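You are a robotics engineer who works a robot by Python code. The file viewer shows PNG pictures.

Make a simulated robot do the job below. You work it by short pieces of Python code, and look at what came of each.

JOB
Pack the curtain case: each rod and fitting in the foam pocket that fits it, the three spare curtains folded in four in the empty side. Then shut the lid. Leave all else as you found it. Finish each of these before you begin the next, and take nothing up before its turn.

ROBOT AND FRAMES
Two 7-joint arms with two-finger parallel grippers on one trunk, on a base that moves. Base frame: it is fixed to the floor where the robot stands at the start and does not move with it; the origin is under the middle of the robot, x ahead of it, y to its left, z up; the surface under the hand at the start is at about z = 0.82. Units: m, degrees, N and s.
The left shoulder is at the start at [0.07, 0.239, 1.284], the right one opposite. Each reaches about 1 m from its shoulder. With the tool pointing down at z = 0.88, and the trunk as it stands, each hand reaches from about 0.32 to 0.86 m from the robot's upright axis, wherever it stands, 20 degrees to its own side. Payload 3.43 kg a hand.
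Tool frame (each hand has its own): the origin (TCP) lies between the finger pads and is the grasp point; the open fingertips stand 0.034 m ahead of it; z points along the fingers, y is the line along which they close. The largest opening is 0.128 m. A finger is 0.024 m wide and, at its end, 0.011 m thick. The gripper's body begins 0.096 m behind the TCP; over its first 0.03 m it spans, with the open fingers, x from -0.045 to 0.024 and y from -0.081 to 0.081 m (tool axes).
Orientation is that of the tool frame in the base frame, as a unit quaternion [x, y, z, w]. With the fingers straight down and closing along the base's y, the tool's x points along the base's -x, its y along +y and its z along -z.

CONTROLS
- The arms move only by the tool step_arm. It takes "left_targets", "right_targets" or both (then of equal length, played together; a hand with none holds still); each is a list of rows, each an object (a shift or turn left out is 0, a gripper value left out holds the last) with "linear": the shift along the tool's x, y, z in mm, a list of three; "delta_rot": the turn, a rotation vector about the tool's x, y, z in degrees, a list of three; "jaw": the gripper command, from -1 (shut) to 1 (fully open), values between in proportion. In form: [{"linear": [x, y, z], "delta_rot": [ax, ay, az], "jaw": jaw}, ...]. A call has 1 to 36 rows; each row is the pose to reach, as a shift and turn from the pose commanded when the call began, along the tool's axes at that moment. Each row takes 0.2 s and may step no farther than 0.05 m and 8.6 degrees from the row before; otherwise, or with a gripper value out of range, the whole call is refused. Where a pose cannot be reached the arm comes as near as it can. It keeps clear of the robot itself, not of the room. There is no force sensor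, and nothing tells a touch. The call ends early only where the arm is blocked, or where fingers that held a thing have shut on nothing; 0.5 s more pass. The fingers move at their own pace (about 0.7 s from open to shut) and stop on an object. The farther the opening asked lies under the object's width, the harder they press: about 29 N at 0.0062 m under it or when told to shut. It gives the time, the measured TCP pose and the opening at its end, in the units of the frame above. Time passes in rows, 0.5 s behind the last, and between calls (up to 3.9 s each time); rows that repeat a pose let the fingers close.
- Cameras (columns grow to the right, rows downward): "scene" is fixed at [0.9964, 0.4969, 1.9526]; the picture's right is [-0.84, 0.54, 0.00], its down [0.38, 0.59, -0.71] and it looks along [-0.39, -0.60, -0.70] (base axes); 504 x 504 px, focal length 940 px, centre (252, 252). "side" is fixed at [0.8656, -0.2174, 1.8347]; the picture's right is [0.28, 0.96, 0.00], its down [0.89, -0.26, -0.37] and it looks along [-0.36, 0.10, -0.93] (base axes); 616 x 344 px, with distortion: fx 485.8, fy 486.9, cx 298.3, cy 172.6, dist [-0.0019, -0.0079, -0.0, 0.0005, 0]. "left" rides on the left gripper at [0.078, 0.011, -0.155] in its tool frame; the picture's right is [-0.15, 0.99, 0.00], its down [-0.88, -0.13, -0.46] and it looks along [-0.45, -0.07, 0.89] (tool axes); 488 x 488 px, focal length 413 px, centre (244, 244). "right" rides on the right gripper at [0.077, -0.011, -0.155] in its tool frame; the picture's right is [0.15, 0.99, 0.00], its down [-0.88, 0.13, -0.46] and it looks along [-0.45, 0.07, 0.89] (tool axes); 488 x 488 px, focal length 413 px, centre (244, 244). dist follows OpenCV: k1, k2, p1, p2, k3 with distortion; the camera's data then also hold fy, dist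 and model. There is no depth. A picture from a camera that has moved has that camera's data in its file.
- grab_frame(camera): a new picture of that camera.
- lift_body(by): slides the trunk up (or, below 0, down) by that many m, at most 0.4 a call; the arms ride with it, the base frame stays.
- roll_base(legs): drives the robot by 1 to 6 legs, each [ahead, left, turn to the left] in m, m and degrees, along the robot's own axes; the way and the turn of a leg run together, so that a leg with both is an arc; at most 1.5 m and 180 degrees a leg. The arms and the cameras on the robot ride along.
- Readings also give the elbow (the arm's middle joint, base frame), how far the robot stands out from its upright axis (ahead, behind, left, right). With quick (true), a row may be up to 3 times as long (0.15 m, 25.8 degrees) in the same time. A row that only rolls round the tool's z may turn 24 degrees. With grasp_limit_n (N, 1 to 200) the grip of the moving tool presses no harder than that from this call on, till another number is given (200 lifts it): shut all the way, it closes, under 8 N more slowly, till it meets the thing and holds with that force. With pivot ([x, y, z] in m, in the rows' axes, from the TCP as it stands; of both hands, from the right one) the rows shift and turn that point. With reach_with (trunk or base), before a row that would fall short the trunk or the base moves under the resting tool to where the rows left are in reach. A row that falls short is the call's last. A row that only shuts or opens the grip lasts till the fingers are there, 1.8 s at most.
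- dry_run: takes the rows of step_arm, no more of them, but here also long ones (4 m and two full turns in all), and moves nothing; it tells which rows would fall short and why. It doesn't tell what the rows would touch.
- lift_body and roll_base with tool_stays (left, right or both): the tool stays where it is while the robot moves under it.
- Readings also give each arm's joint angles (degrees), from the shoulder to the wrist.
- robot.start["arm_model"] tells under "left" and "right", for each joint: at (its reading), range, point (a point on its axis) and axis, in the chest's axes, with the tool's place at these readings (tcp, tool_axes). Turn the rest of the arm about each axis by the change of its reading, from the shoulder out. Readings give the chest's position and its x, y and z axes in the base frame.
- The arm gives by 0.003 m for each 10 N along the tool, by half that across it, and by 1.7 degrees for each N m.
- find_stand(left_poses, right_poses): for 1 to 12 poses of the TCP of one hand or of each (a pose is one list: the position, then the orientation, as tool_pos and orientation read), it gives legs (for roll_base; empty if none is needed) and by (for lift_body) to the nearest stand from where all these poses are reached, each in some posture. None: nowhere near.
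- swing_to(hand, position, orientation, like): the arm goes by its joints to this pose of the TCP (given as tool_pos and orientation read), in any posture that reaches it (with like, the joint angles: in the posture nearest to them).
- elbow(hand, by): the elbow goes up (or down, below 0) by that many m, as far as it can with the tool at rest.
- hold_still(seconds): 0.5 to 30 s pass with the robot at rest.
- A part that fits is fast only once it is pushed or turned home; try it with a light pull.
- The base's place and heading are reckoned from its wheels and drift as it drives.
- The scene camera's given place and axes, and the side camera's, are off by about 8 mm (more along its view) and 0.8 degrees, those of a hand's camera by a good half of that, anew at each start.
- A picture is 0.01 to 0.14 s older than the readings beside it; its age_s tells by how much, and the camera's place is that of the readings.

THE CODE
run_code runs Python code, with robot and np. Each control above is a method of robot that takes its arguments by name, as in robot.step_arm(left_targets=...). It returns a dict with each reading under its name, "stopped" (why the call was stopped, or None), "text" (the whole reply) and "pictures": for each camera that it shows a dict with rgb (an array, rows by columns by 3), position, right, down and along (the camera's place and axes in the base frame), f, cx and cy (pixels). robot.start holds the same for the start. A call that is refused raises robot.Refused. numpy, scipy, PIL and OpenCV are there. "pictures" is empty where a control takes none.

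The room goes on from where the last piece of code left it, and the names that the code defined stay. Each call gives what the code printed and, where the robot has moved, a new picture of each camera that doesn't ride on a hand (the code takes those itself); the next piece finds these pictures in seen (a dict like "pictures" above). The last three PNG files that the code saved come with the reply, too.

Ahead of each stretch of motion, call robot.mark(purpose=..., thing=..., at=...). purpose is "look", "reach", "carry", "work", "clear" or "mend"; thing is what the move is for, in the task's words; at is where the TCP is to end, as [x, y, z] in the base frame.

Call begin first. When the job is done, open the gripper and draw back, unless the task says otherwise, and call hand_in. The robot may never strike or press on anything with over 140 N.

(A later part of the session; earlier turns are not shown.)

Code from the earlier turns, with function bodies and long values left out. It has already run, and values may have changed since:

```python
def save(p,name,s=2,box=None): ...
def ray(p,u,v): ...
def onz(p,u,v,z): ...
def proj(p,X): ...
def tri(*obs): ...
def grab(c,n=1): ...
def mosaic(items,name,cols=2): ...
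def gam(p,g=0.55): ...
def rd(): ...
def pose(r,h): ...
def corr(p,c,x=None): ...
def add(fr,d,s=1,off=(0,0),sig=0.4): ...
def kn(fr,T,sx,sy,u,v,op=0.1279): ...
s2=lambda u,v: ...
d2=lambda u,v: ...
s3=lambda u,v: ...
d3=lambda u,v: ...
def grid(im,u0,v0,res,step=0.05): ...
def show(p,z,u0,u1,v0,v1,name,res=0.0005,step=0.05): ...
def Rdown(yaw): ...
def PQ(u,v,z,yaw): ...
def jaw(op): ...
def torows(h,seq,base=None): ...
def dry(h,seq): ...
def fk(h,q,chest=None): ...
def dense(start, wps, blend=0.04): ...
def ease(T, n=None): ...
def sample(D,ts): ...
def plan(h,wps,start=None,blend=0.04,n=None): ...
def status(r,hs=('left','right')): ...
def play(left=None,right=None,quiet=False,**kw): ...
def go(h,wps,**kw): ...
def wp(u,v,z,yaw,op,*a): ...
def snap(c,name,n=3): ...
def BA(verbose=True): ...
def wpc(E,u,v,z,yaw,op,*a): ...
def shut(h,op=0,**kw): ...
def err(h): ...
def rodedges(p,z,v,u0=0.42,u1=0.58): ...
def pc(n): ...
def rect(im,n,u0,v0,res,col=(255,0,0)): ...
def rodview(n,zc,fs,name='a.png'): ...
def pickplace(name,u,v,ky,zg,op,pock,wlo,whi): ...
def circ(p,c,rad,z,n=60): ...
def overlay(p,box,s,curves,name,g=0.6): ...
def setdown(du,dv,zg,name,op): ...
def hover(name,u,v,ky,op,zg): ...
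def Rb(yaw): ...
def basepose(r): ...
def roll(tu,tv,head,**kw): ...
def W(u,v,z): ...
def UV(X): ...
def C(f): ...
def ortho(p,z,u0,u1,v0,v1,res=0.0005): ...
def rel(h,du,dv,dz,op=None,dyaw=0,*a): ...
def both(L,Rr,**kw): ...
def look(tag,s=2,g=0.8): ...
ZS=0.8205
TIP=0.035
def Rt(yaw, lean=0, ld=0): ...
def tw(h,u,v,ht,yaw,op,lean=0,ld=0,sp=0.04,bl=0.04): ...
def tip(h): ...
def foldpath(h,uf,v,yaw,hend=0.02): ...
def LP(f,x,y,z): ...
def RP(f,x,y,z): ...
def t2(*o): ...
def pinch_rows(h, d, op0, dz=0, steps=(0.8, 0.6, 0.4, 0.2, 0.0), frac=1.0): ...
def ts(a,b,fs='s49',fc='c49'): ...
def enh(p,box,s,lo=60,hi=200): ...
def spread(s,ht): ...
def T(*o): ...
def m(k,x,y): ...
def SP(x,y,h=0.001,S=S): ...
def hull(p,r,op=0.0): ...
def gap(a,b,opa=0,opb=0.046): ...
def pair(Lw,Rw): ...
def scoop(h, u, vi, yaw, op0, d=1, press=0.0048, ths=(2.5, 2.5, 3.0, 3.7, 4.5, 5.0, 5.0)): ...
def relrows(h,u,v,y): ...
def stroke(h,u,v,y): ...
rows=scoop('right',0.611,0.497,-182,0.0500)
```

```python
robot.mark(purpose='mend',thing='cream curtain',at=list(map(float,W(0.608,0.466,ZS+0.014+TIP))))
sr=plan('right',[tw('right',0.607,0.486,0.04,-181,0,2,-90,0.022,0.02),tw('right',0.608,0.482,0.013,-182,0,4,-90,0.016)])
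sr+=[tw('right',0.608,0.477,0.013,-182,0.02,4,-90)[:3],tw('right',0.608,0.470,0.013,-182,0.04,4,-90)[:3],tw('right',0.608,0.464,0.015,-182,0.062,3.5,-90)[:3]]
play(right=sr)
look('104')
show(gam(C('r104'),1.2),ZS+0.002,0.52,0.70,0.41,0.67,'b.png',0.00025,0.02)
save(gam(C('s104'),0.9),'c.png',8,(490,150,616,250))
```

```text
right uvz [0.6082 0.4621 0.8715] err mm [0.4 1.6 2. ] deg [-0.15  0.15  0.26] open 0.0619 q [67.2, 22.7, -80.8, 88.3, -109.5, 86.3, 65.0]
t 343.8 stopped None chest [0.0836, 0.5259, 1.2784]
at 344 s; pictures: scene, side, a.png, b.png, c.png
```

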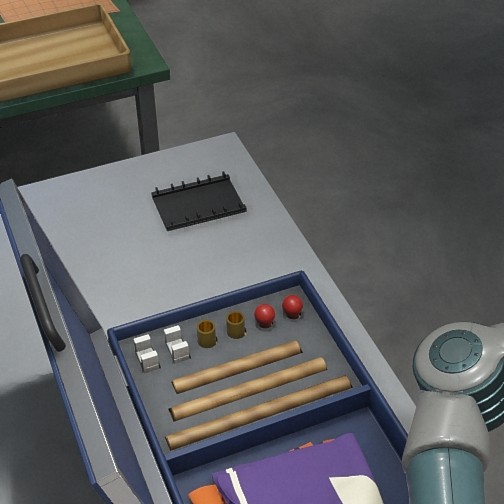

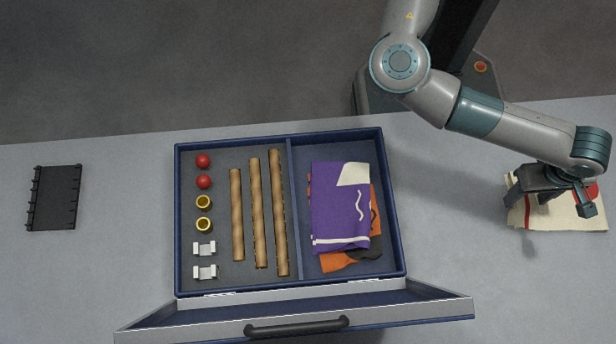

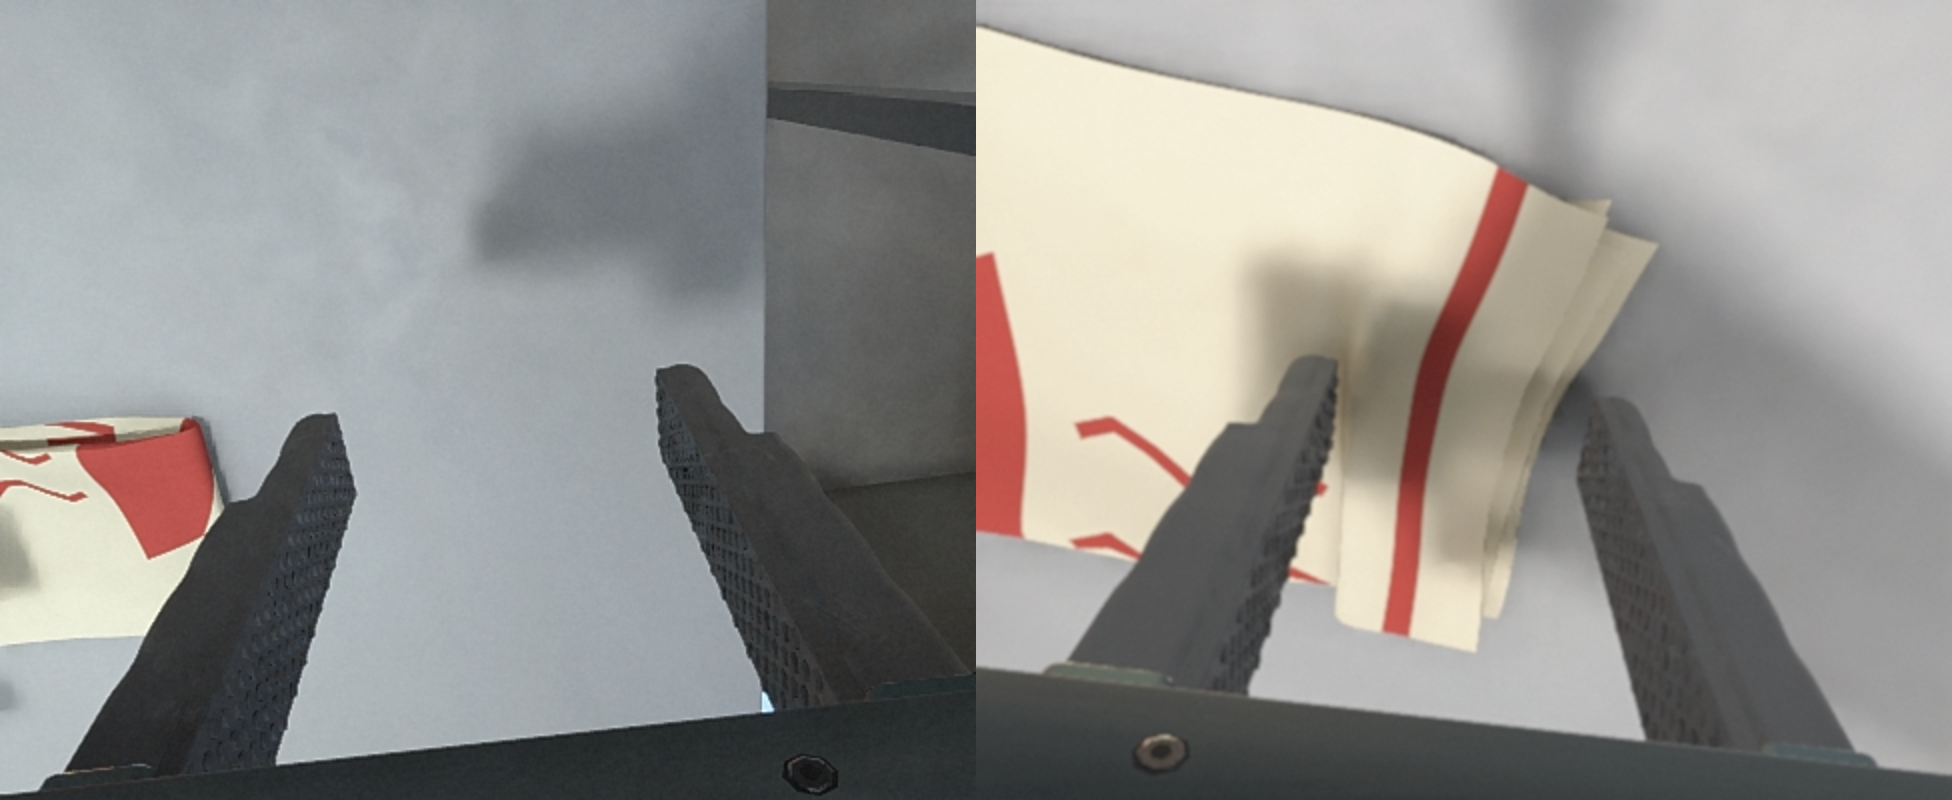

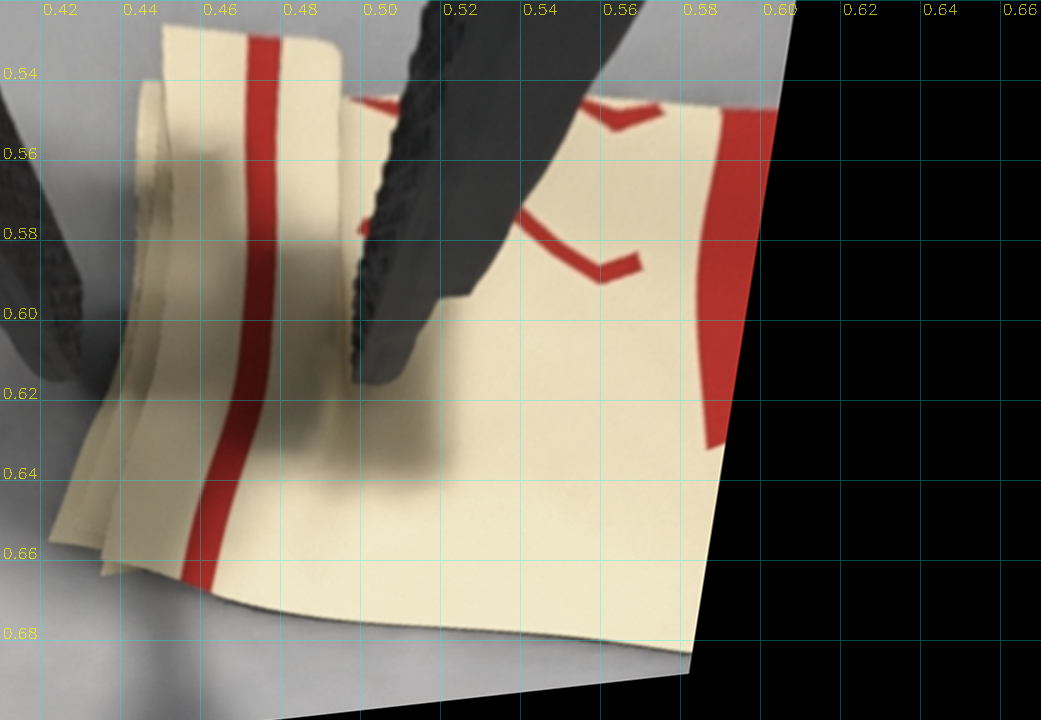

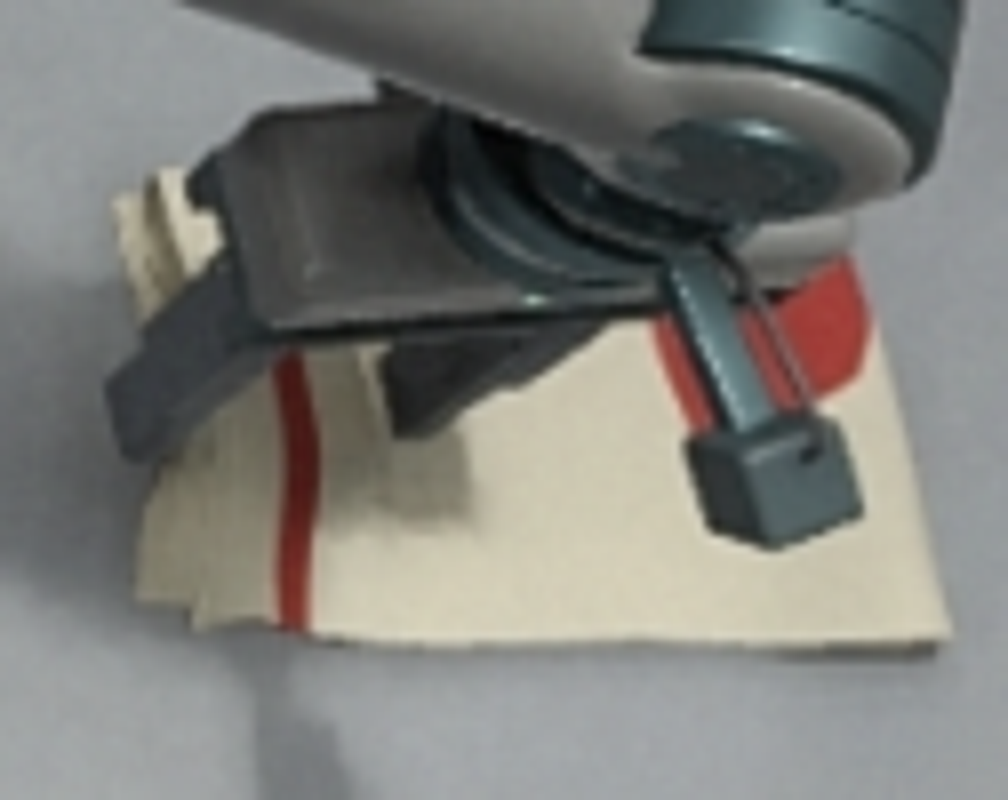

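```python
def scoop2(h,u,vi,yaw,op0,press=0.006):
    rows=[]
    for i,(s_,th) in enumerate(zip((1,1,.86,.72,.58,.44,.30,.15,0),(3.2,3.4,4.0,5.0,6.5,8.5,10,10,10))):
        sh=0 if i==0 else op0*min(1-s_+0.08,0.92)/2
        op=max(op0*s_,0.008);ht=-press+(op/2+0.005)*np.sin(np.radians(th))
        rows.append(tw(h,u,vi-op0/2+sh,ht,yaw,op0*s_,th,-90)[:3])
    return rows
rows=scoop2('right',0.606,0.496,-185,0.062)
go('right',[tw('right',0.606,0.465,0.009,-185,0.062,3.2,-90,0.012,0.002),rows[0]+(0.01,)])
print(tip('right'))
play(right=rows[1:]+[rows[-1]])
print(tip('right'))
look('105')
save(gam(C('s105'),0.9),'b.png',8,(490,150,616,250))
```

```text
right uvz [0.6063 0.463  0.8562] err mm [0.5 1.4 5.6] deg [-0.26 -0.28  0.13] open 0.0619 q [66.6, 22.4, -82.4, 87.8, -110.7, 84.6, 68.5]
t 344.8 stopped None chest [0.0828, 0.5263, 1.2784]
[0.6064 0.4649 0.0007]
right uvz [0.6069 0.4869 0.8564] err mm [1.  0.8 6.8] deg [ 0.05 -0.45 -0.19] open 0.0086 q [64.6, 22.7, -79.6, 87.8, -109.2, 79.9, 67.1]
t 346.9 stopped None chest [0.0826, 0.5261, 1.2783]
[0.6072 0.4931 0.0014]
at 347 s; pictures: scene, side, a.png, b.png
```

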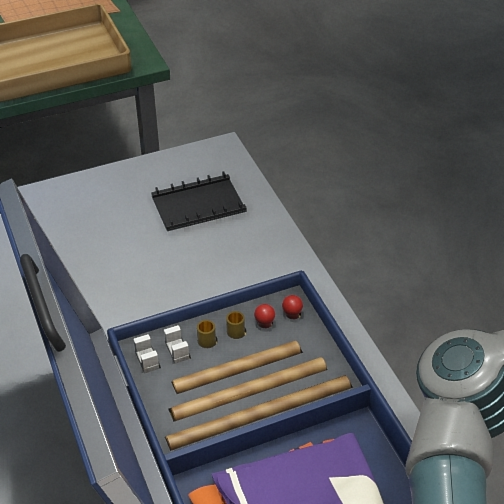

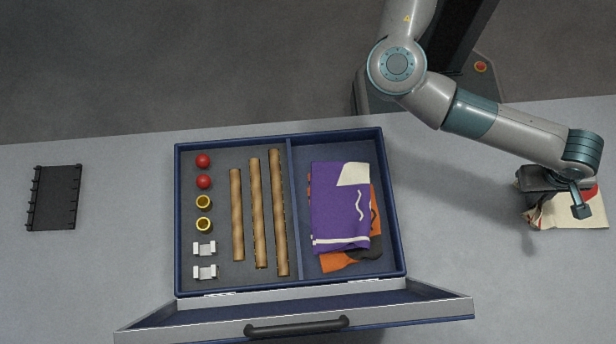

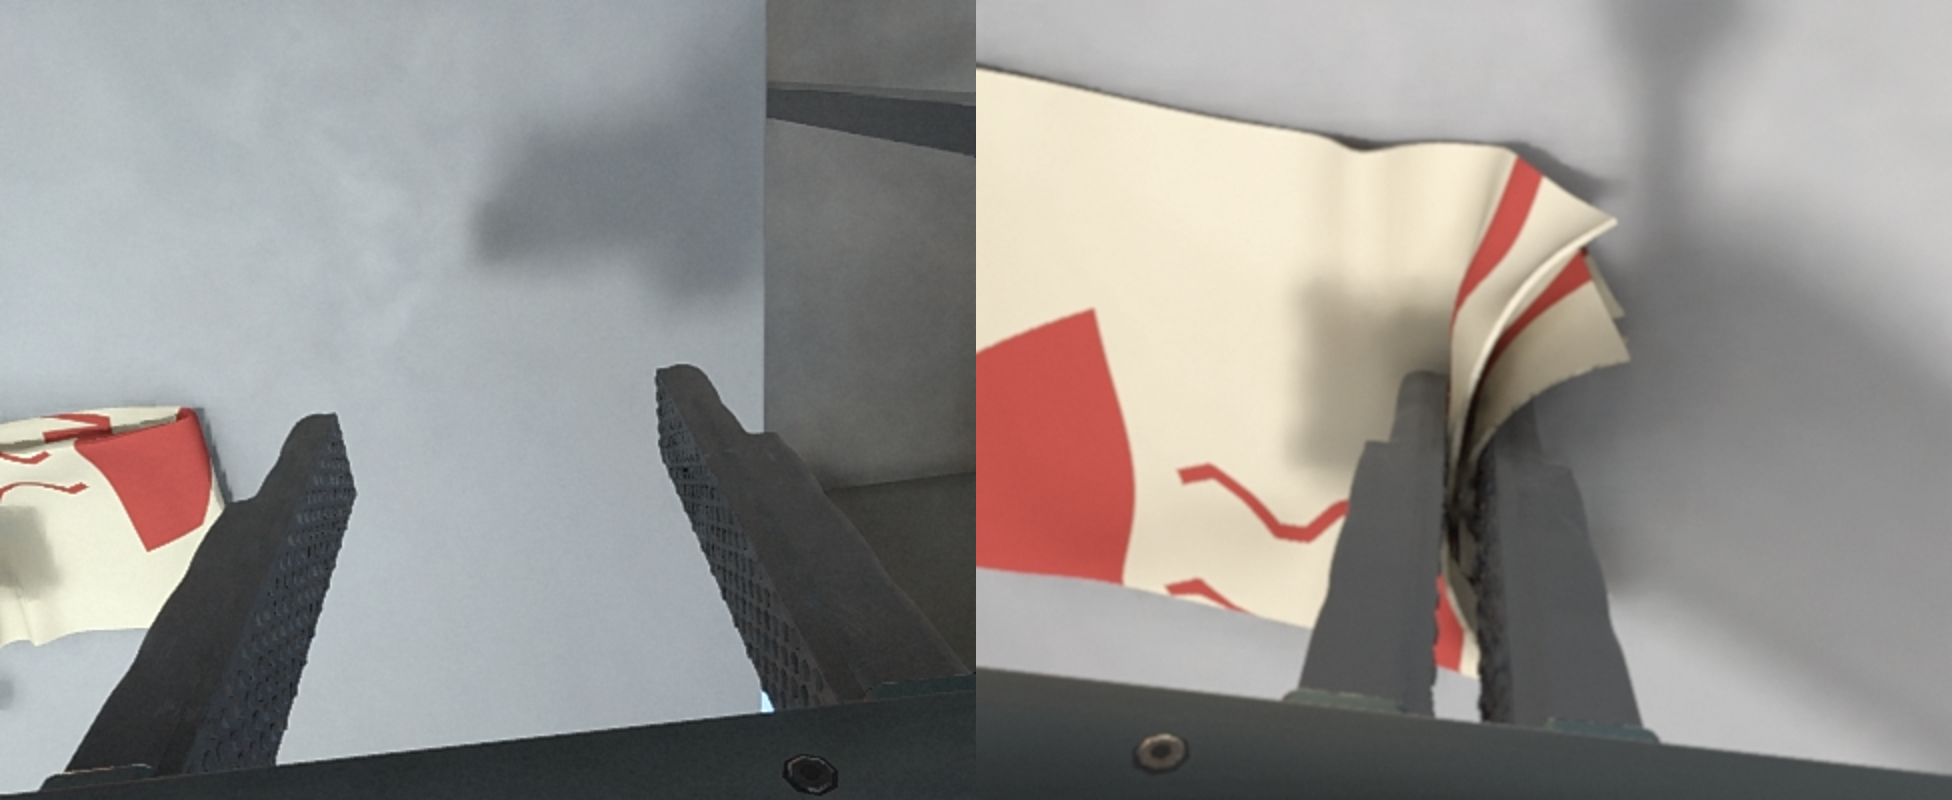

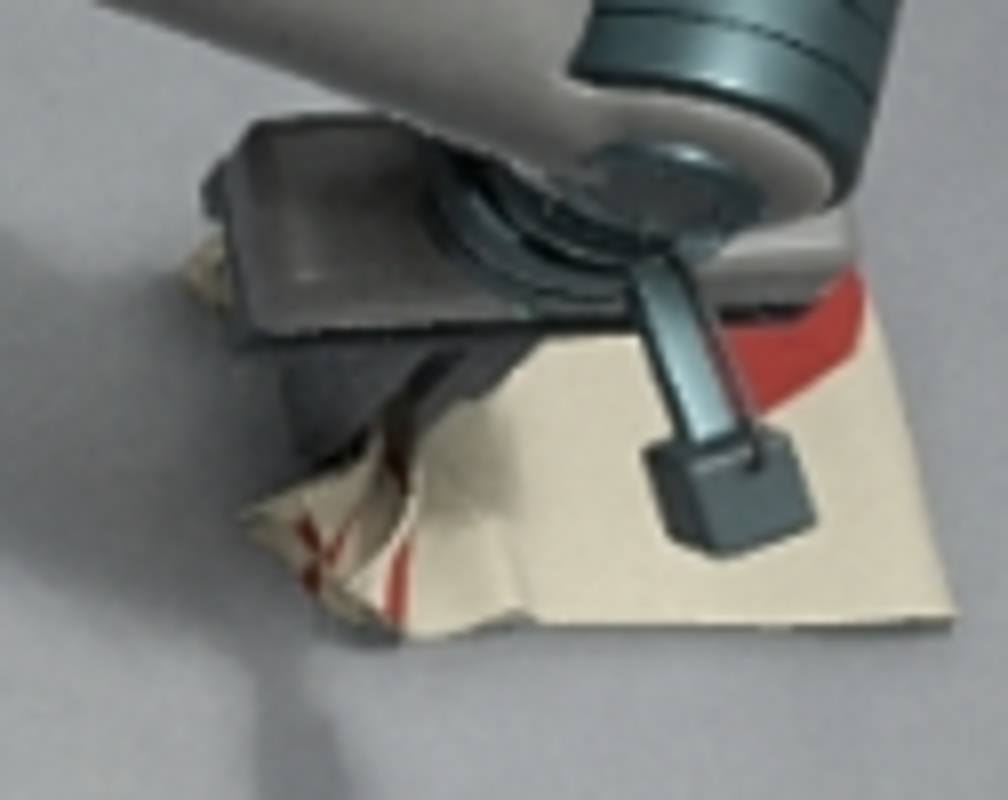

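```python
robot.mark(purpose='carry',thing='cream curtain',at=list(map(float,W(0.66,0.072,ZS+0.045+TIP))))
go('right',[tw('right',0.600,0.50,0.085,-177,0,3,-90,0.025)])
look('106')
save(gam(C('s106'),0.9),'b.png',8,(490,130,616,250))
```

```text
right uvz [0.5997 0.4984 0.9416] err mm [-0.   1.6  2. ] deg [-0.02 -0.23  0.2 ] open 0.0049 q [73.2, 19.8, -80.2, 91.9, -105.1, 91.3, 66.2]
t 348.6 stopped None chest [0.0838, 0.5261, 1.2782]
at 349 s; pictures: scene, side, a.png, b.png
```

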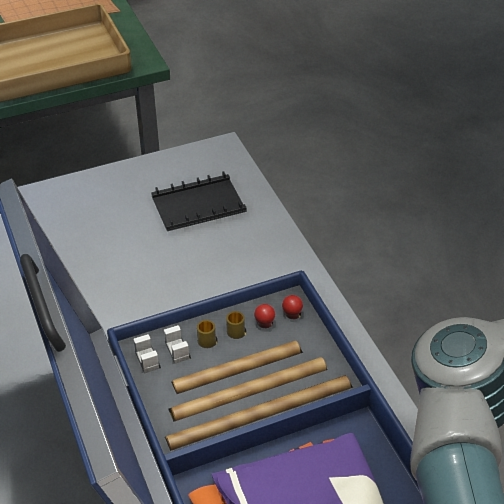

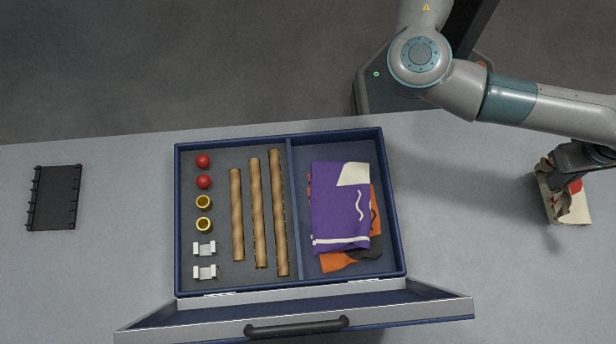

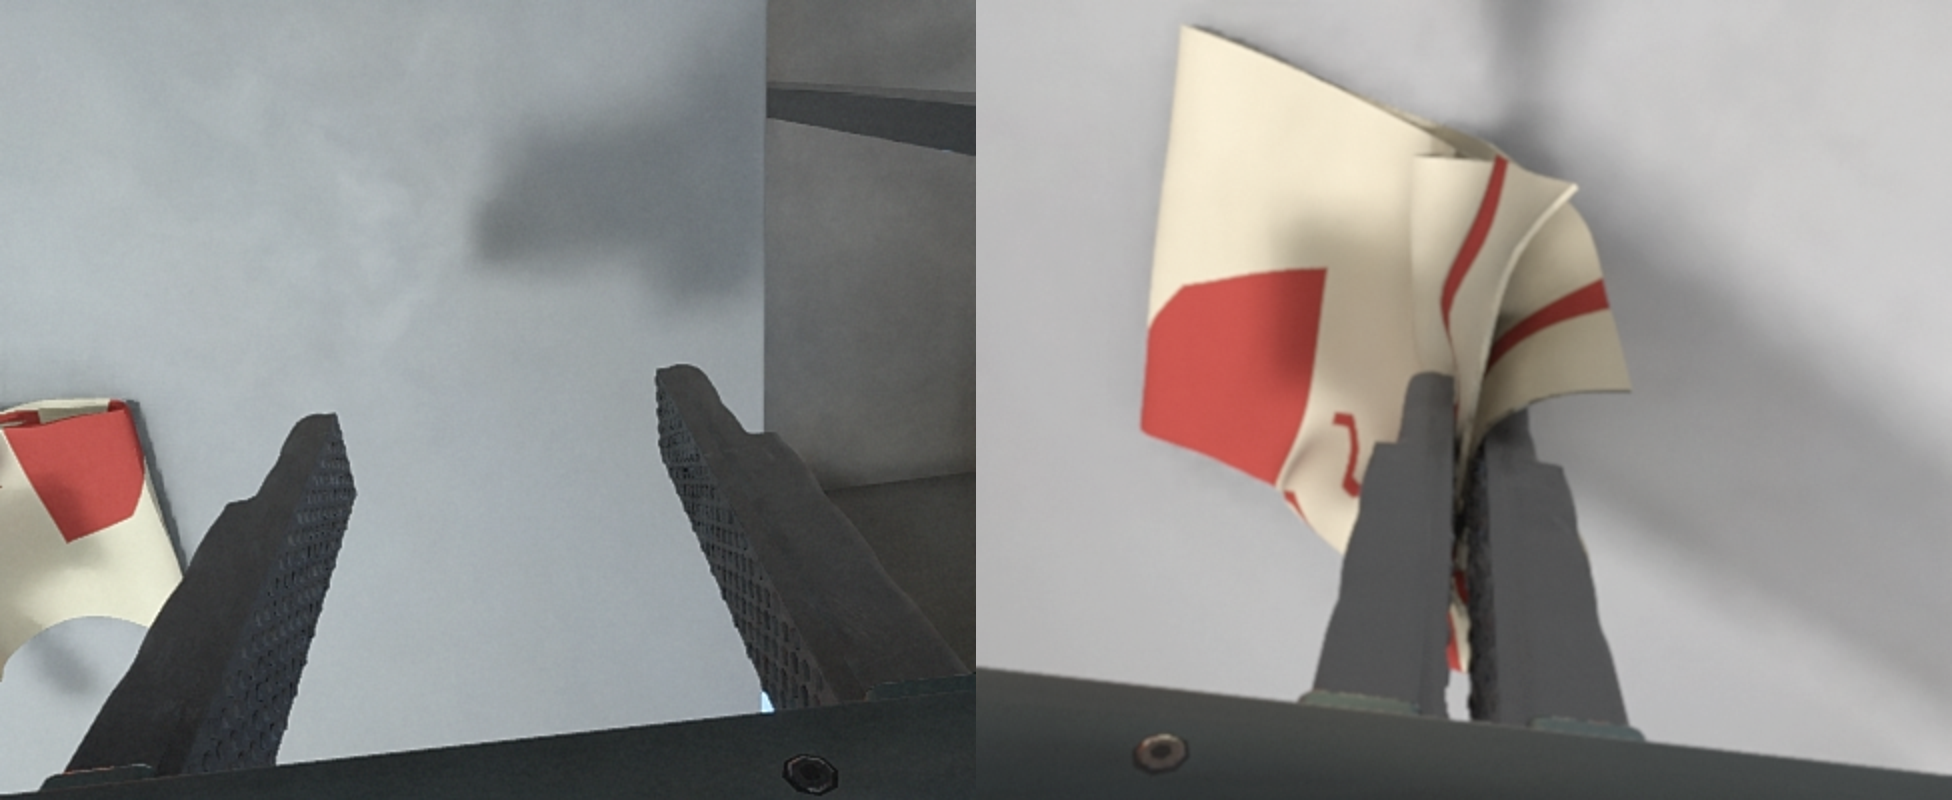

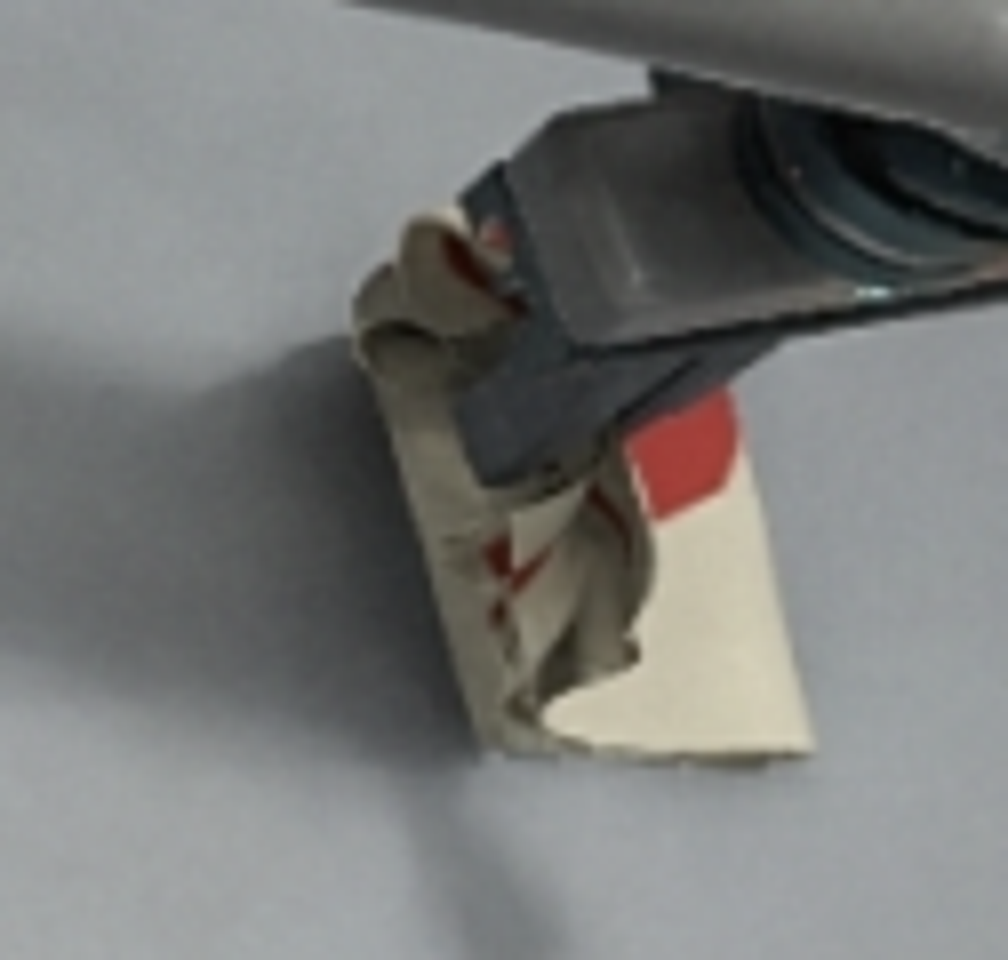

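```python
go('right',[tw('right',0.57,0.46,0.22,-155,0,sp=0.035,bl=0.06),tw('right',0.49,0.18,0.255,-108,0,sp=0.038,bl=0.04),tw('right',0.472,0.072,0.245,-92,0,sp=0.025)])
look('107');snap('scene','c107')
mosaic([(gam(C('s107'),0.8),(290,60,450,290),4),(gam(C('c107'),0.9),(274,274,504,504),4)],'b.png')
```

```text
right uvz [0.472  0.0721 1.101 ] err mm [0.2 1.5 1.4] deg [-0.25 -0.05  0.22] open 0.0047 q [82.8, 74.6, -71.7, 113.8, -87.6, 101.1, -49.8]
t 353.4 stopped None chest [0.0823, 0.5245, 1.2801]
at 354 s; pictures: scene, side, a.png, b.png
```

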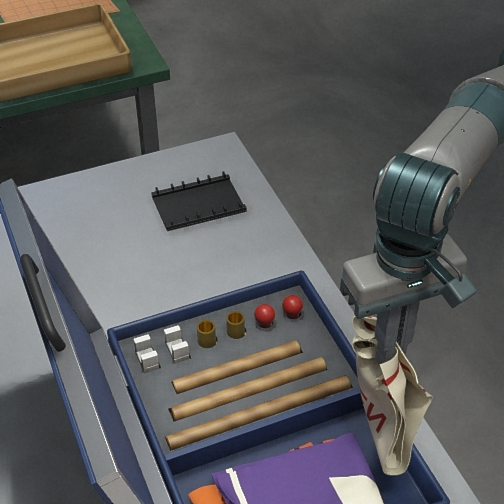

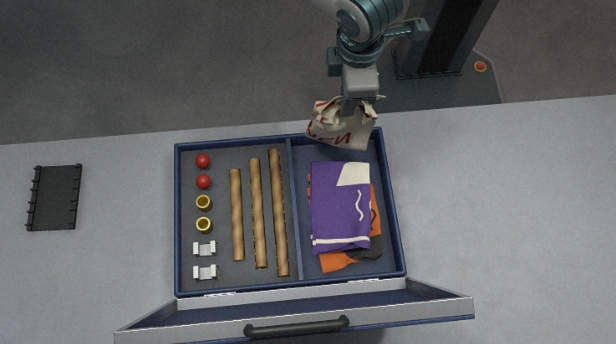

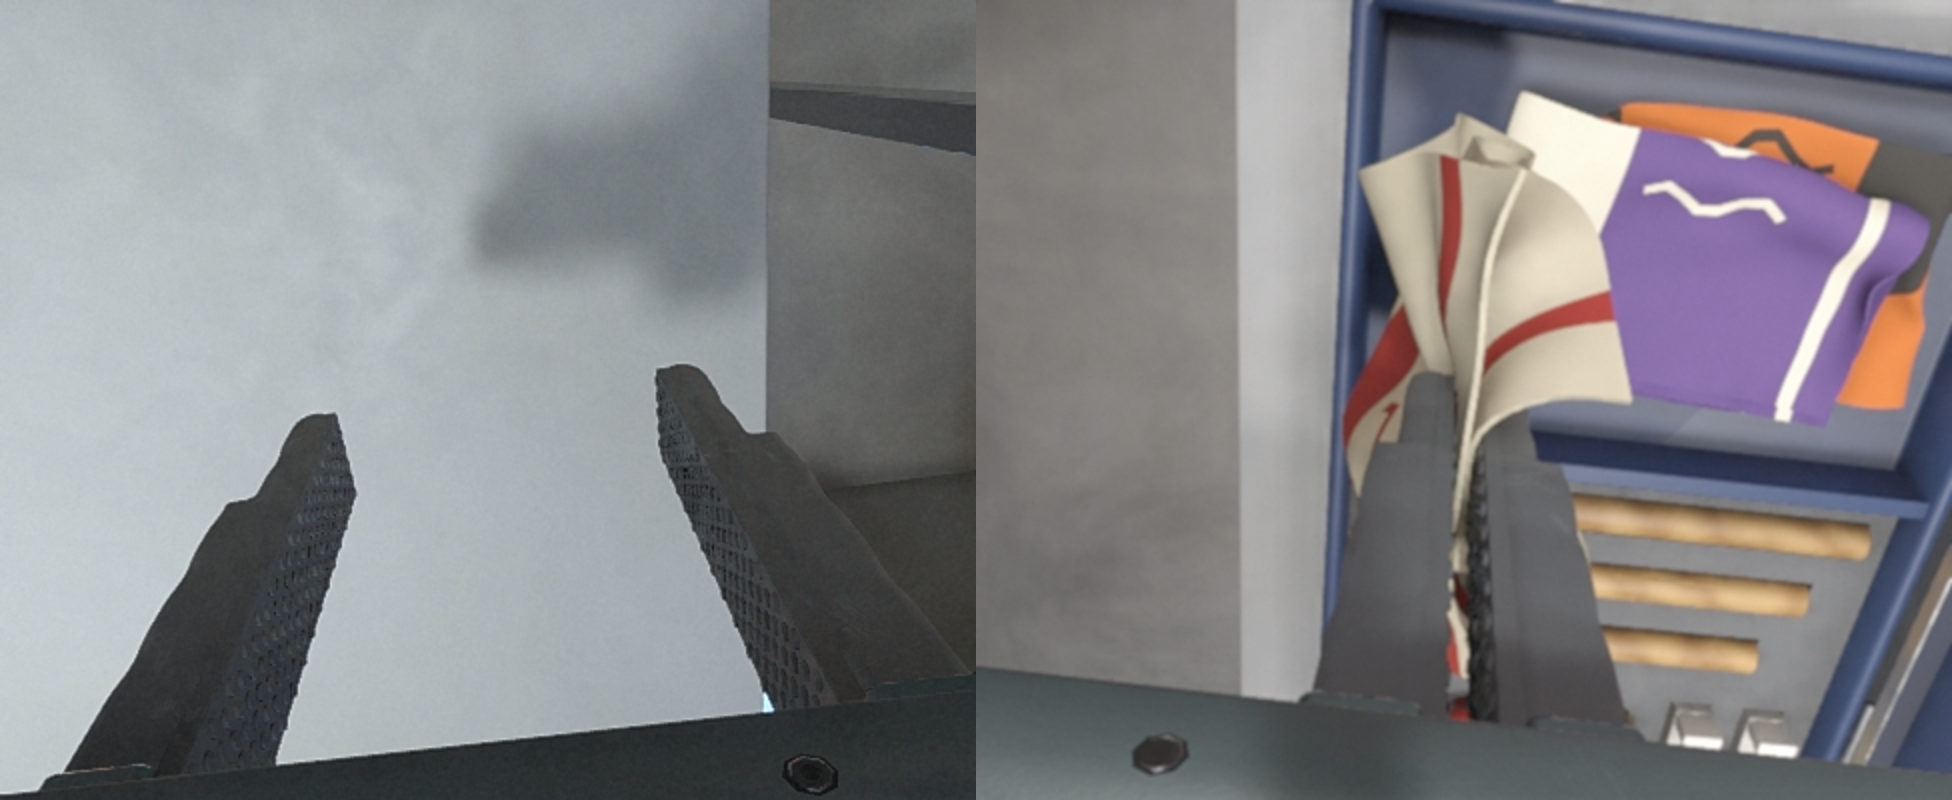

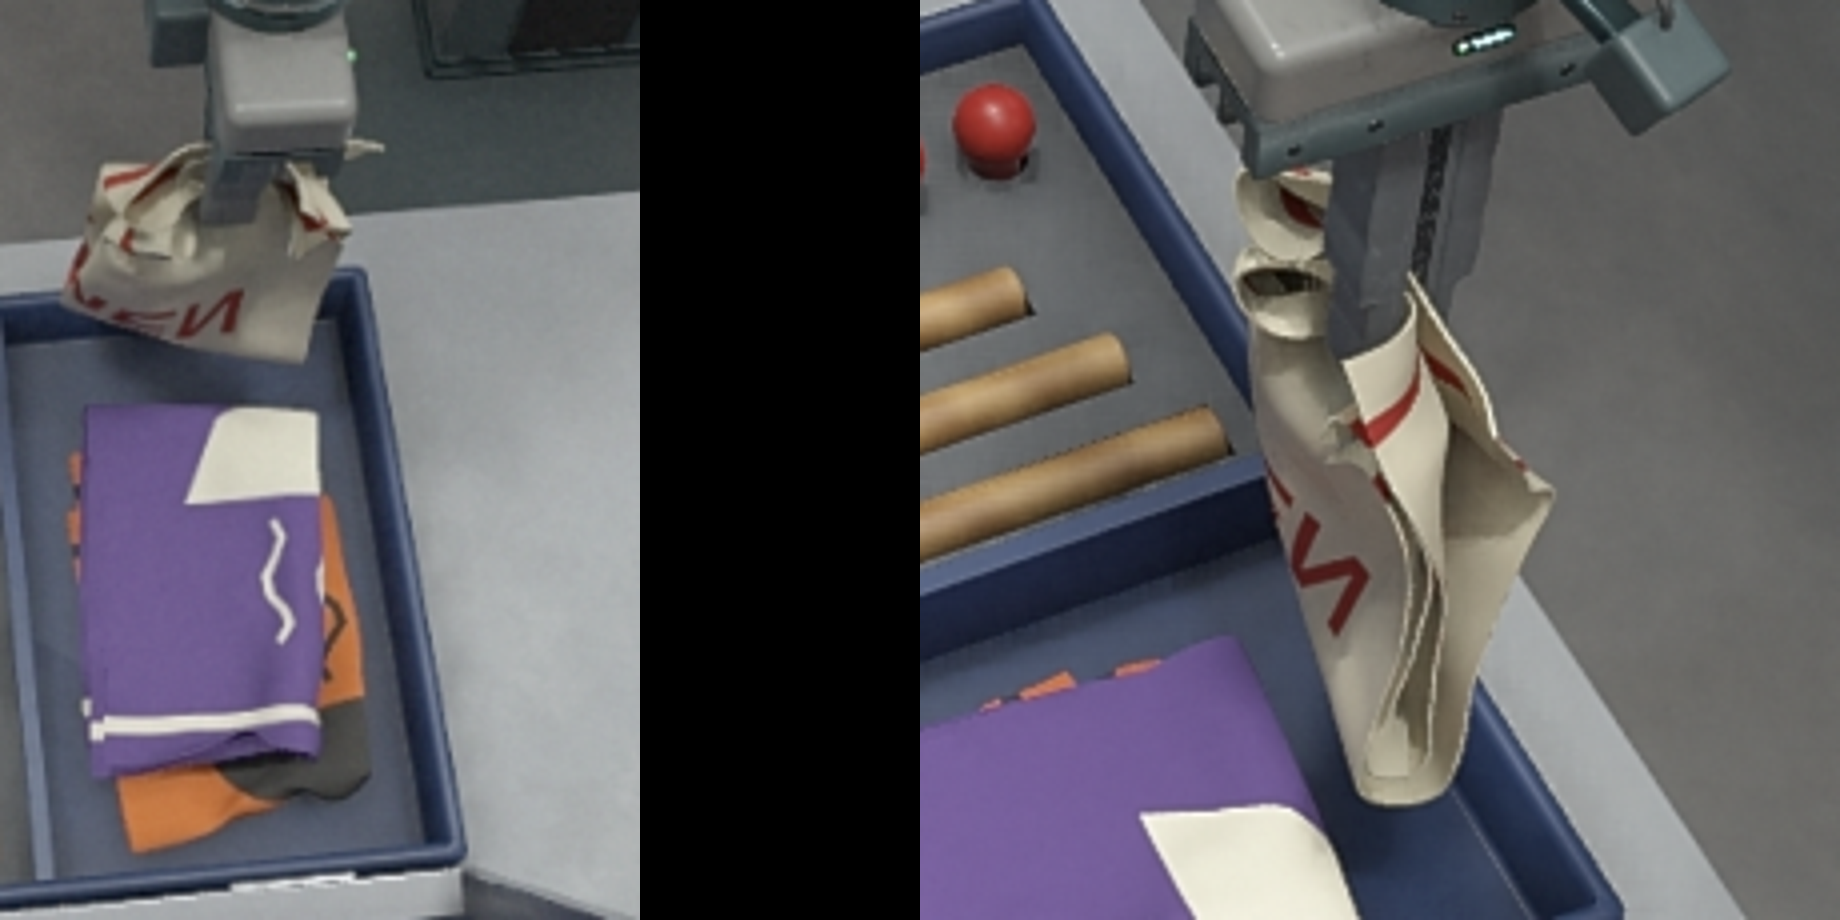

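```python
S=C('s107');Cc=C('c107');Rr=C('r107')
sp_=lambda x,y:(S,290+x/4,60+y/4);cp=lambda x,y:(Cc,274+(x-920)/4,274+y/4);rp=lambda x,y:(Rr,(x-976)/2,y/2)
print('bottom +v',T(sp_(305,362),cp(1375,800)))
for hh in (0.09,0.10,0.11): print('bottom -v',UV(onz(*sp_(62,300),ZS+hh)))
print('purple patch corner',T(sp_(186,503),cp(1142,814)))
print('purple fold -v',T(sp_(86,407),cp(1232,638)))
print('purple fold +v',T(sp_(316,412),rp(1523,94)))
print('purple stripe +v',T(sp_(319,716),rp(1880,201)))
print('purple stripe -v',T(sp_(97,738),rp(1783,421)))
print('purple wiggle',T(sp_(274,519),rp(1645,193)),T(sp_(280,641),rp(1783,221)))
```

```text
bottom +v (array([0.4894, 0.1269, 0.0906]), [0.0006, 0.0006])
bottom -v [0.4423 0.004  0.9105]
bottom -v [0.4471 0.0033 0.9205]
bottom -v [0.4519 0.0027 0.9305]
purple patch corner (array([0.5369, 0.0639, 0.0193]), [0.0, 0.0])
purple fold -v (array([0.4779, 0.0149, 0.0247]), [0.0003, 0.0003])
purple fold +v (array([0.4924, 0.1409, 0.0253]), [0.0006, 0.0006])
purple stripe +v (array([0.664 , 0.1157, 0.0333]), [0.0008, 0.0008])
purple stripe -v (array([ 0.6598, -0.0012,  0.0183]), [0.0033, 0.0033])
purple wiggle (array([0.5546, 0.1071, 0.0331]), [0.0013, 0.0013]) (array([0.6221, 0.1015, 0.0321]), [0.0007, 0.0007])
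at 354 s; pictures: none, as the robot has not moved
```

```python
P=[(0.487,0.192,-85),(0.506,0.168,-85),(0.554,0.152,-86),(0.603,0.12,-88),(0.636,0.08,-89),(0.649,0.048,-90)]
go('right',[tw('right',u,0.073,h,y,0,sp=0.022,bl=0.02) for u,h,y in P])
look('108');snap('scene','c108')
mosaic([(gam(C('s108'),0.8),(290,100,450,290),5),(gam(C('c108'),0.9),(174,354,504,504),3)],'b.png')
```

```text
right uvz [0.6499 0.0739 0.9048] err mm [1.3 2.1 2.2] deg [-0.18 -0.15  0.17] open 0.0047 q [71.4, 51.6, -79.6, 74.5, -100.2, 82.5, -68.5]
t 357.2 stopped None chest [0.0831, 0.5246, 1.2791]
at 357 s; pictures: scene, side, a.png, b.png
```

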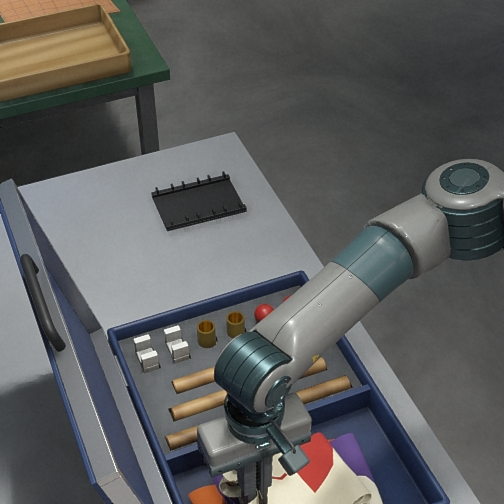

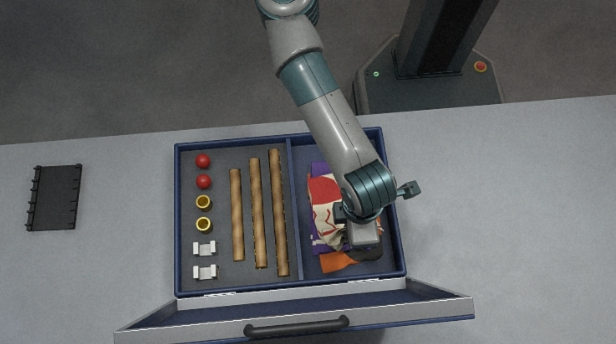

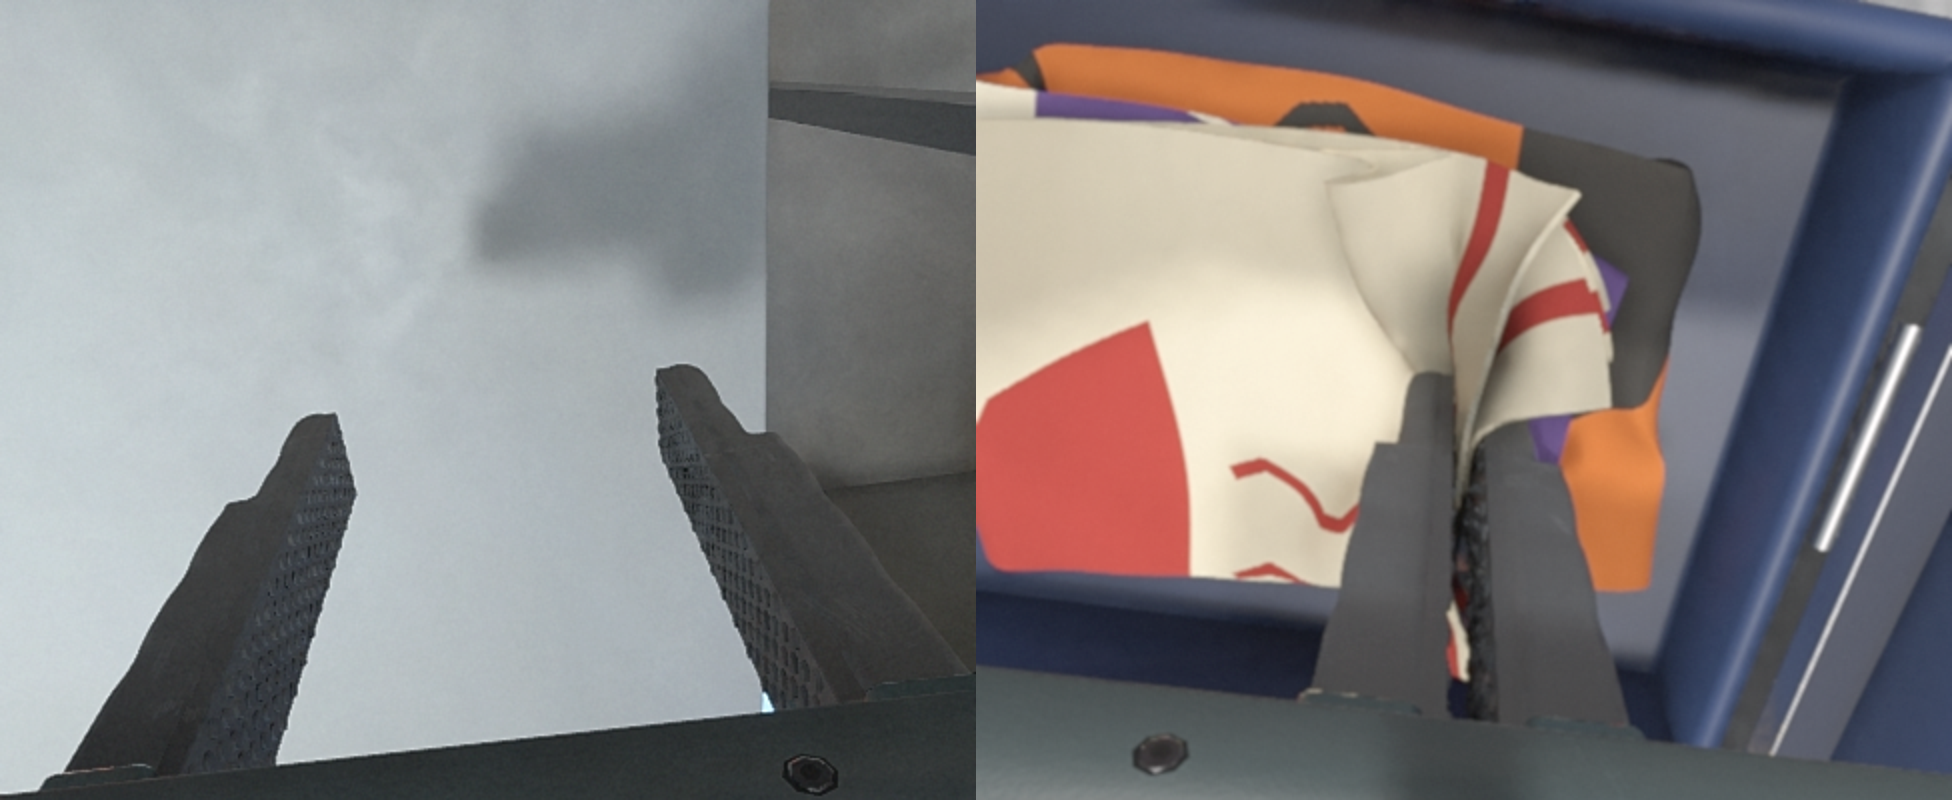

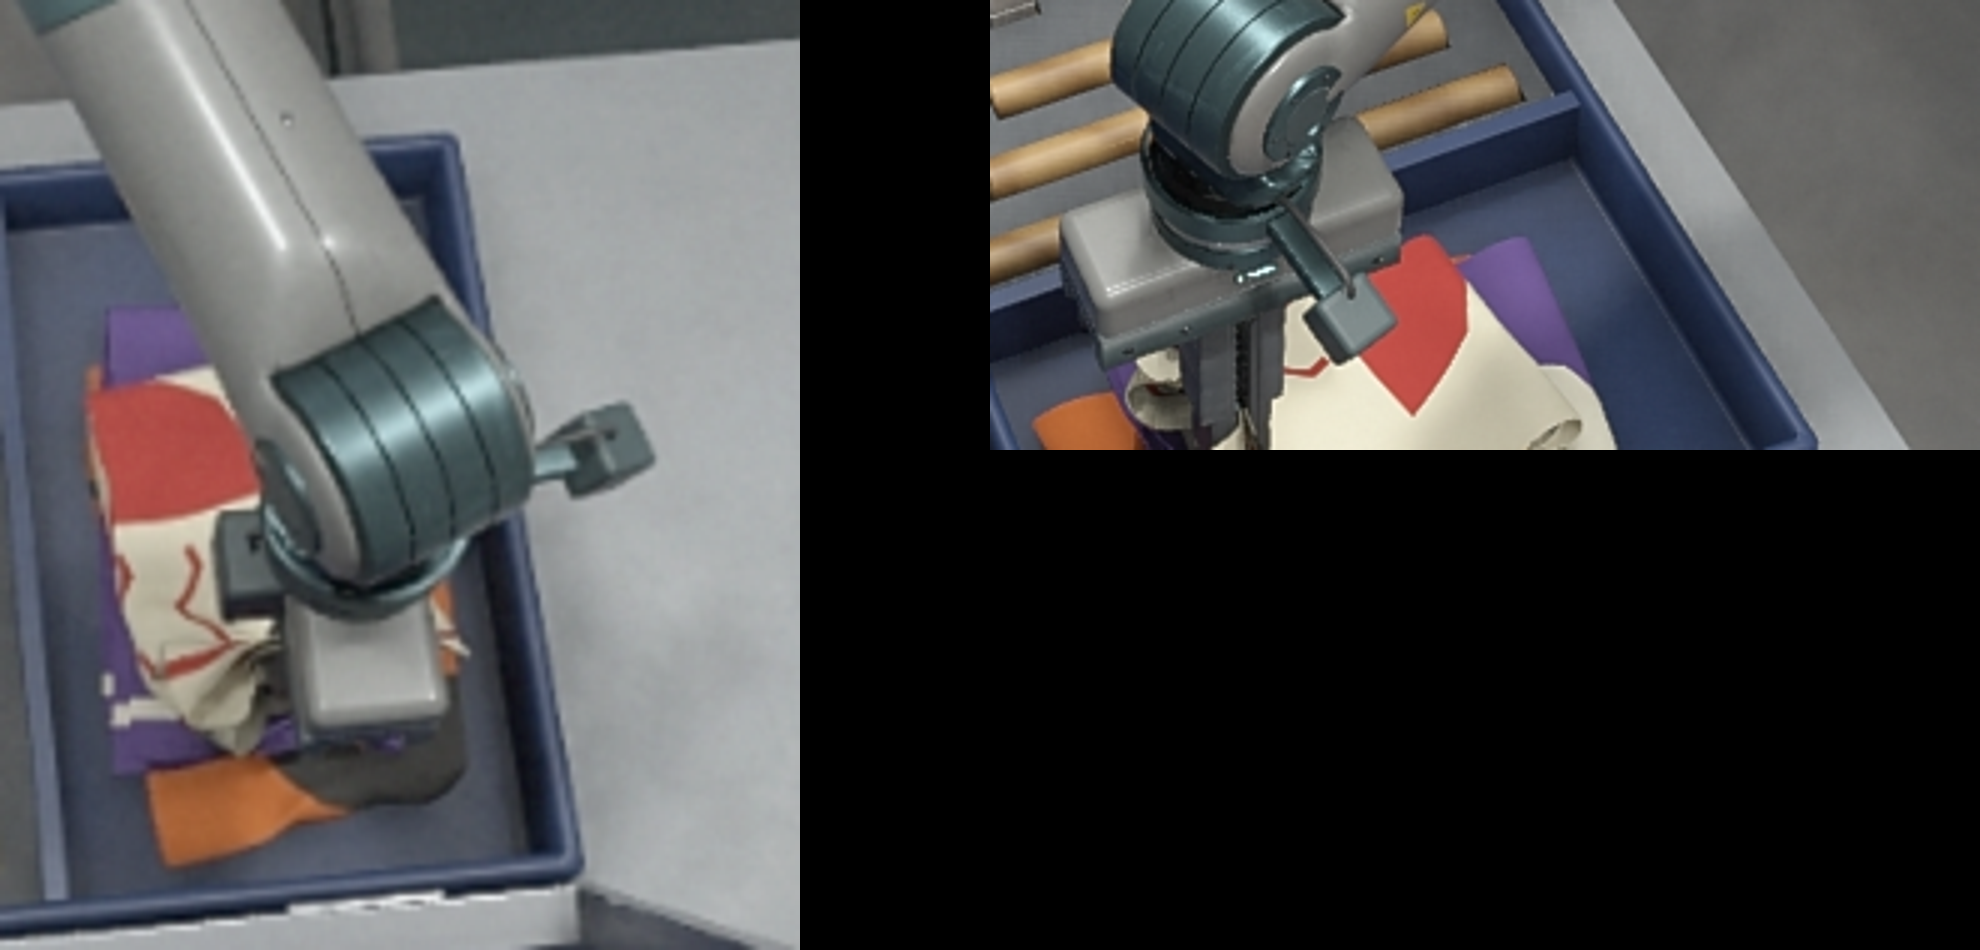

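```python
robot.mark(purpose='clear',thing='cream curtain',at=list(map(float,W(0.666,0.073,ZS+0.056+TIP))))
play(right=[tw('right',0.653,0.073,0.048,-90,0.022)[:3],tw('right',0.660,0.073,0.050,-90,0.045)[:3],tw('right',0.666,0.073,0.056,-90,0.068)[:3]])
look('109');snap('scene','c109')
mosaic([(gam(C('s109'),0.8),(290,100,450,290),5),(gam(C('r109'),1.2),(100,0,420,340),3)],'b.png')
```

```text
right uvz [0.667  0.0742 0.913 ] err mm [1.4 2.4 2.4] deg [-0.16  0.01  0.17] open 0.0676 q [72.6, 49.4, -79.4, 70.3, -99.9, 83.5, -70.5]
t 358.4 stopped None chest [0.0832, 0.5246, 1.2791]
at 359 s; pictures: scene, side, a.png, b.png
```

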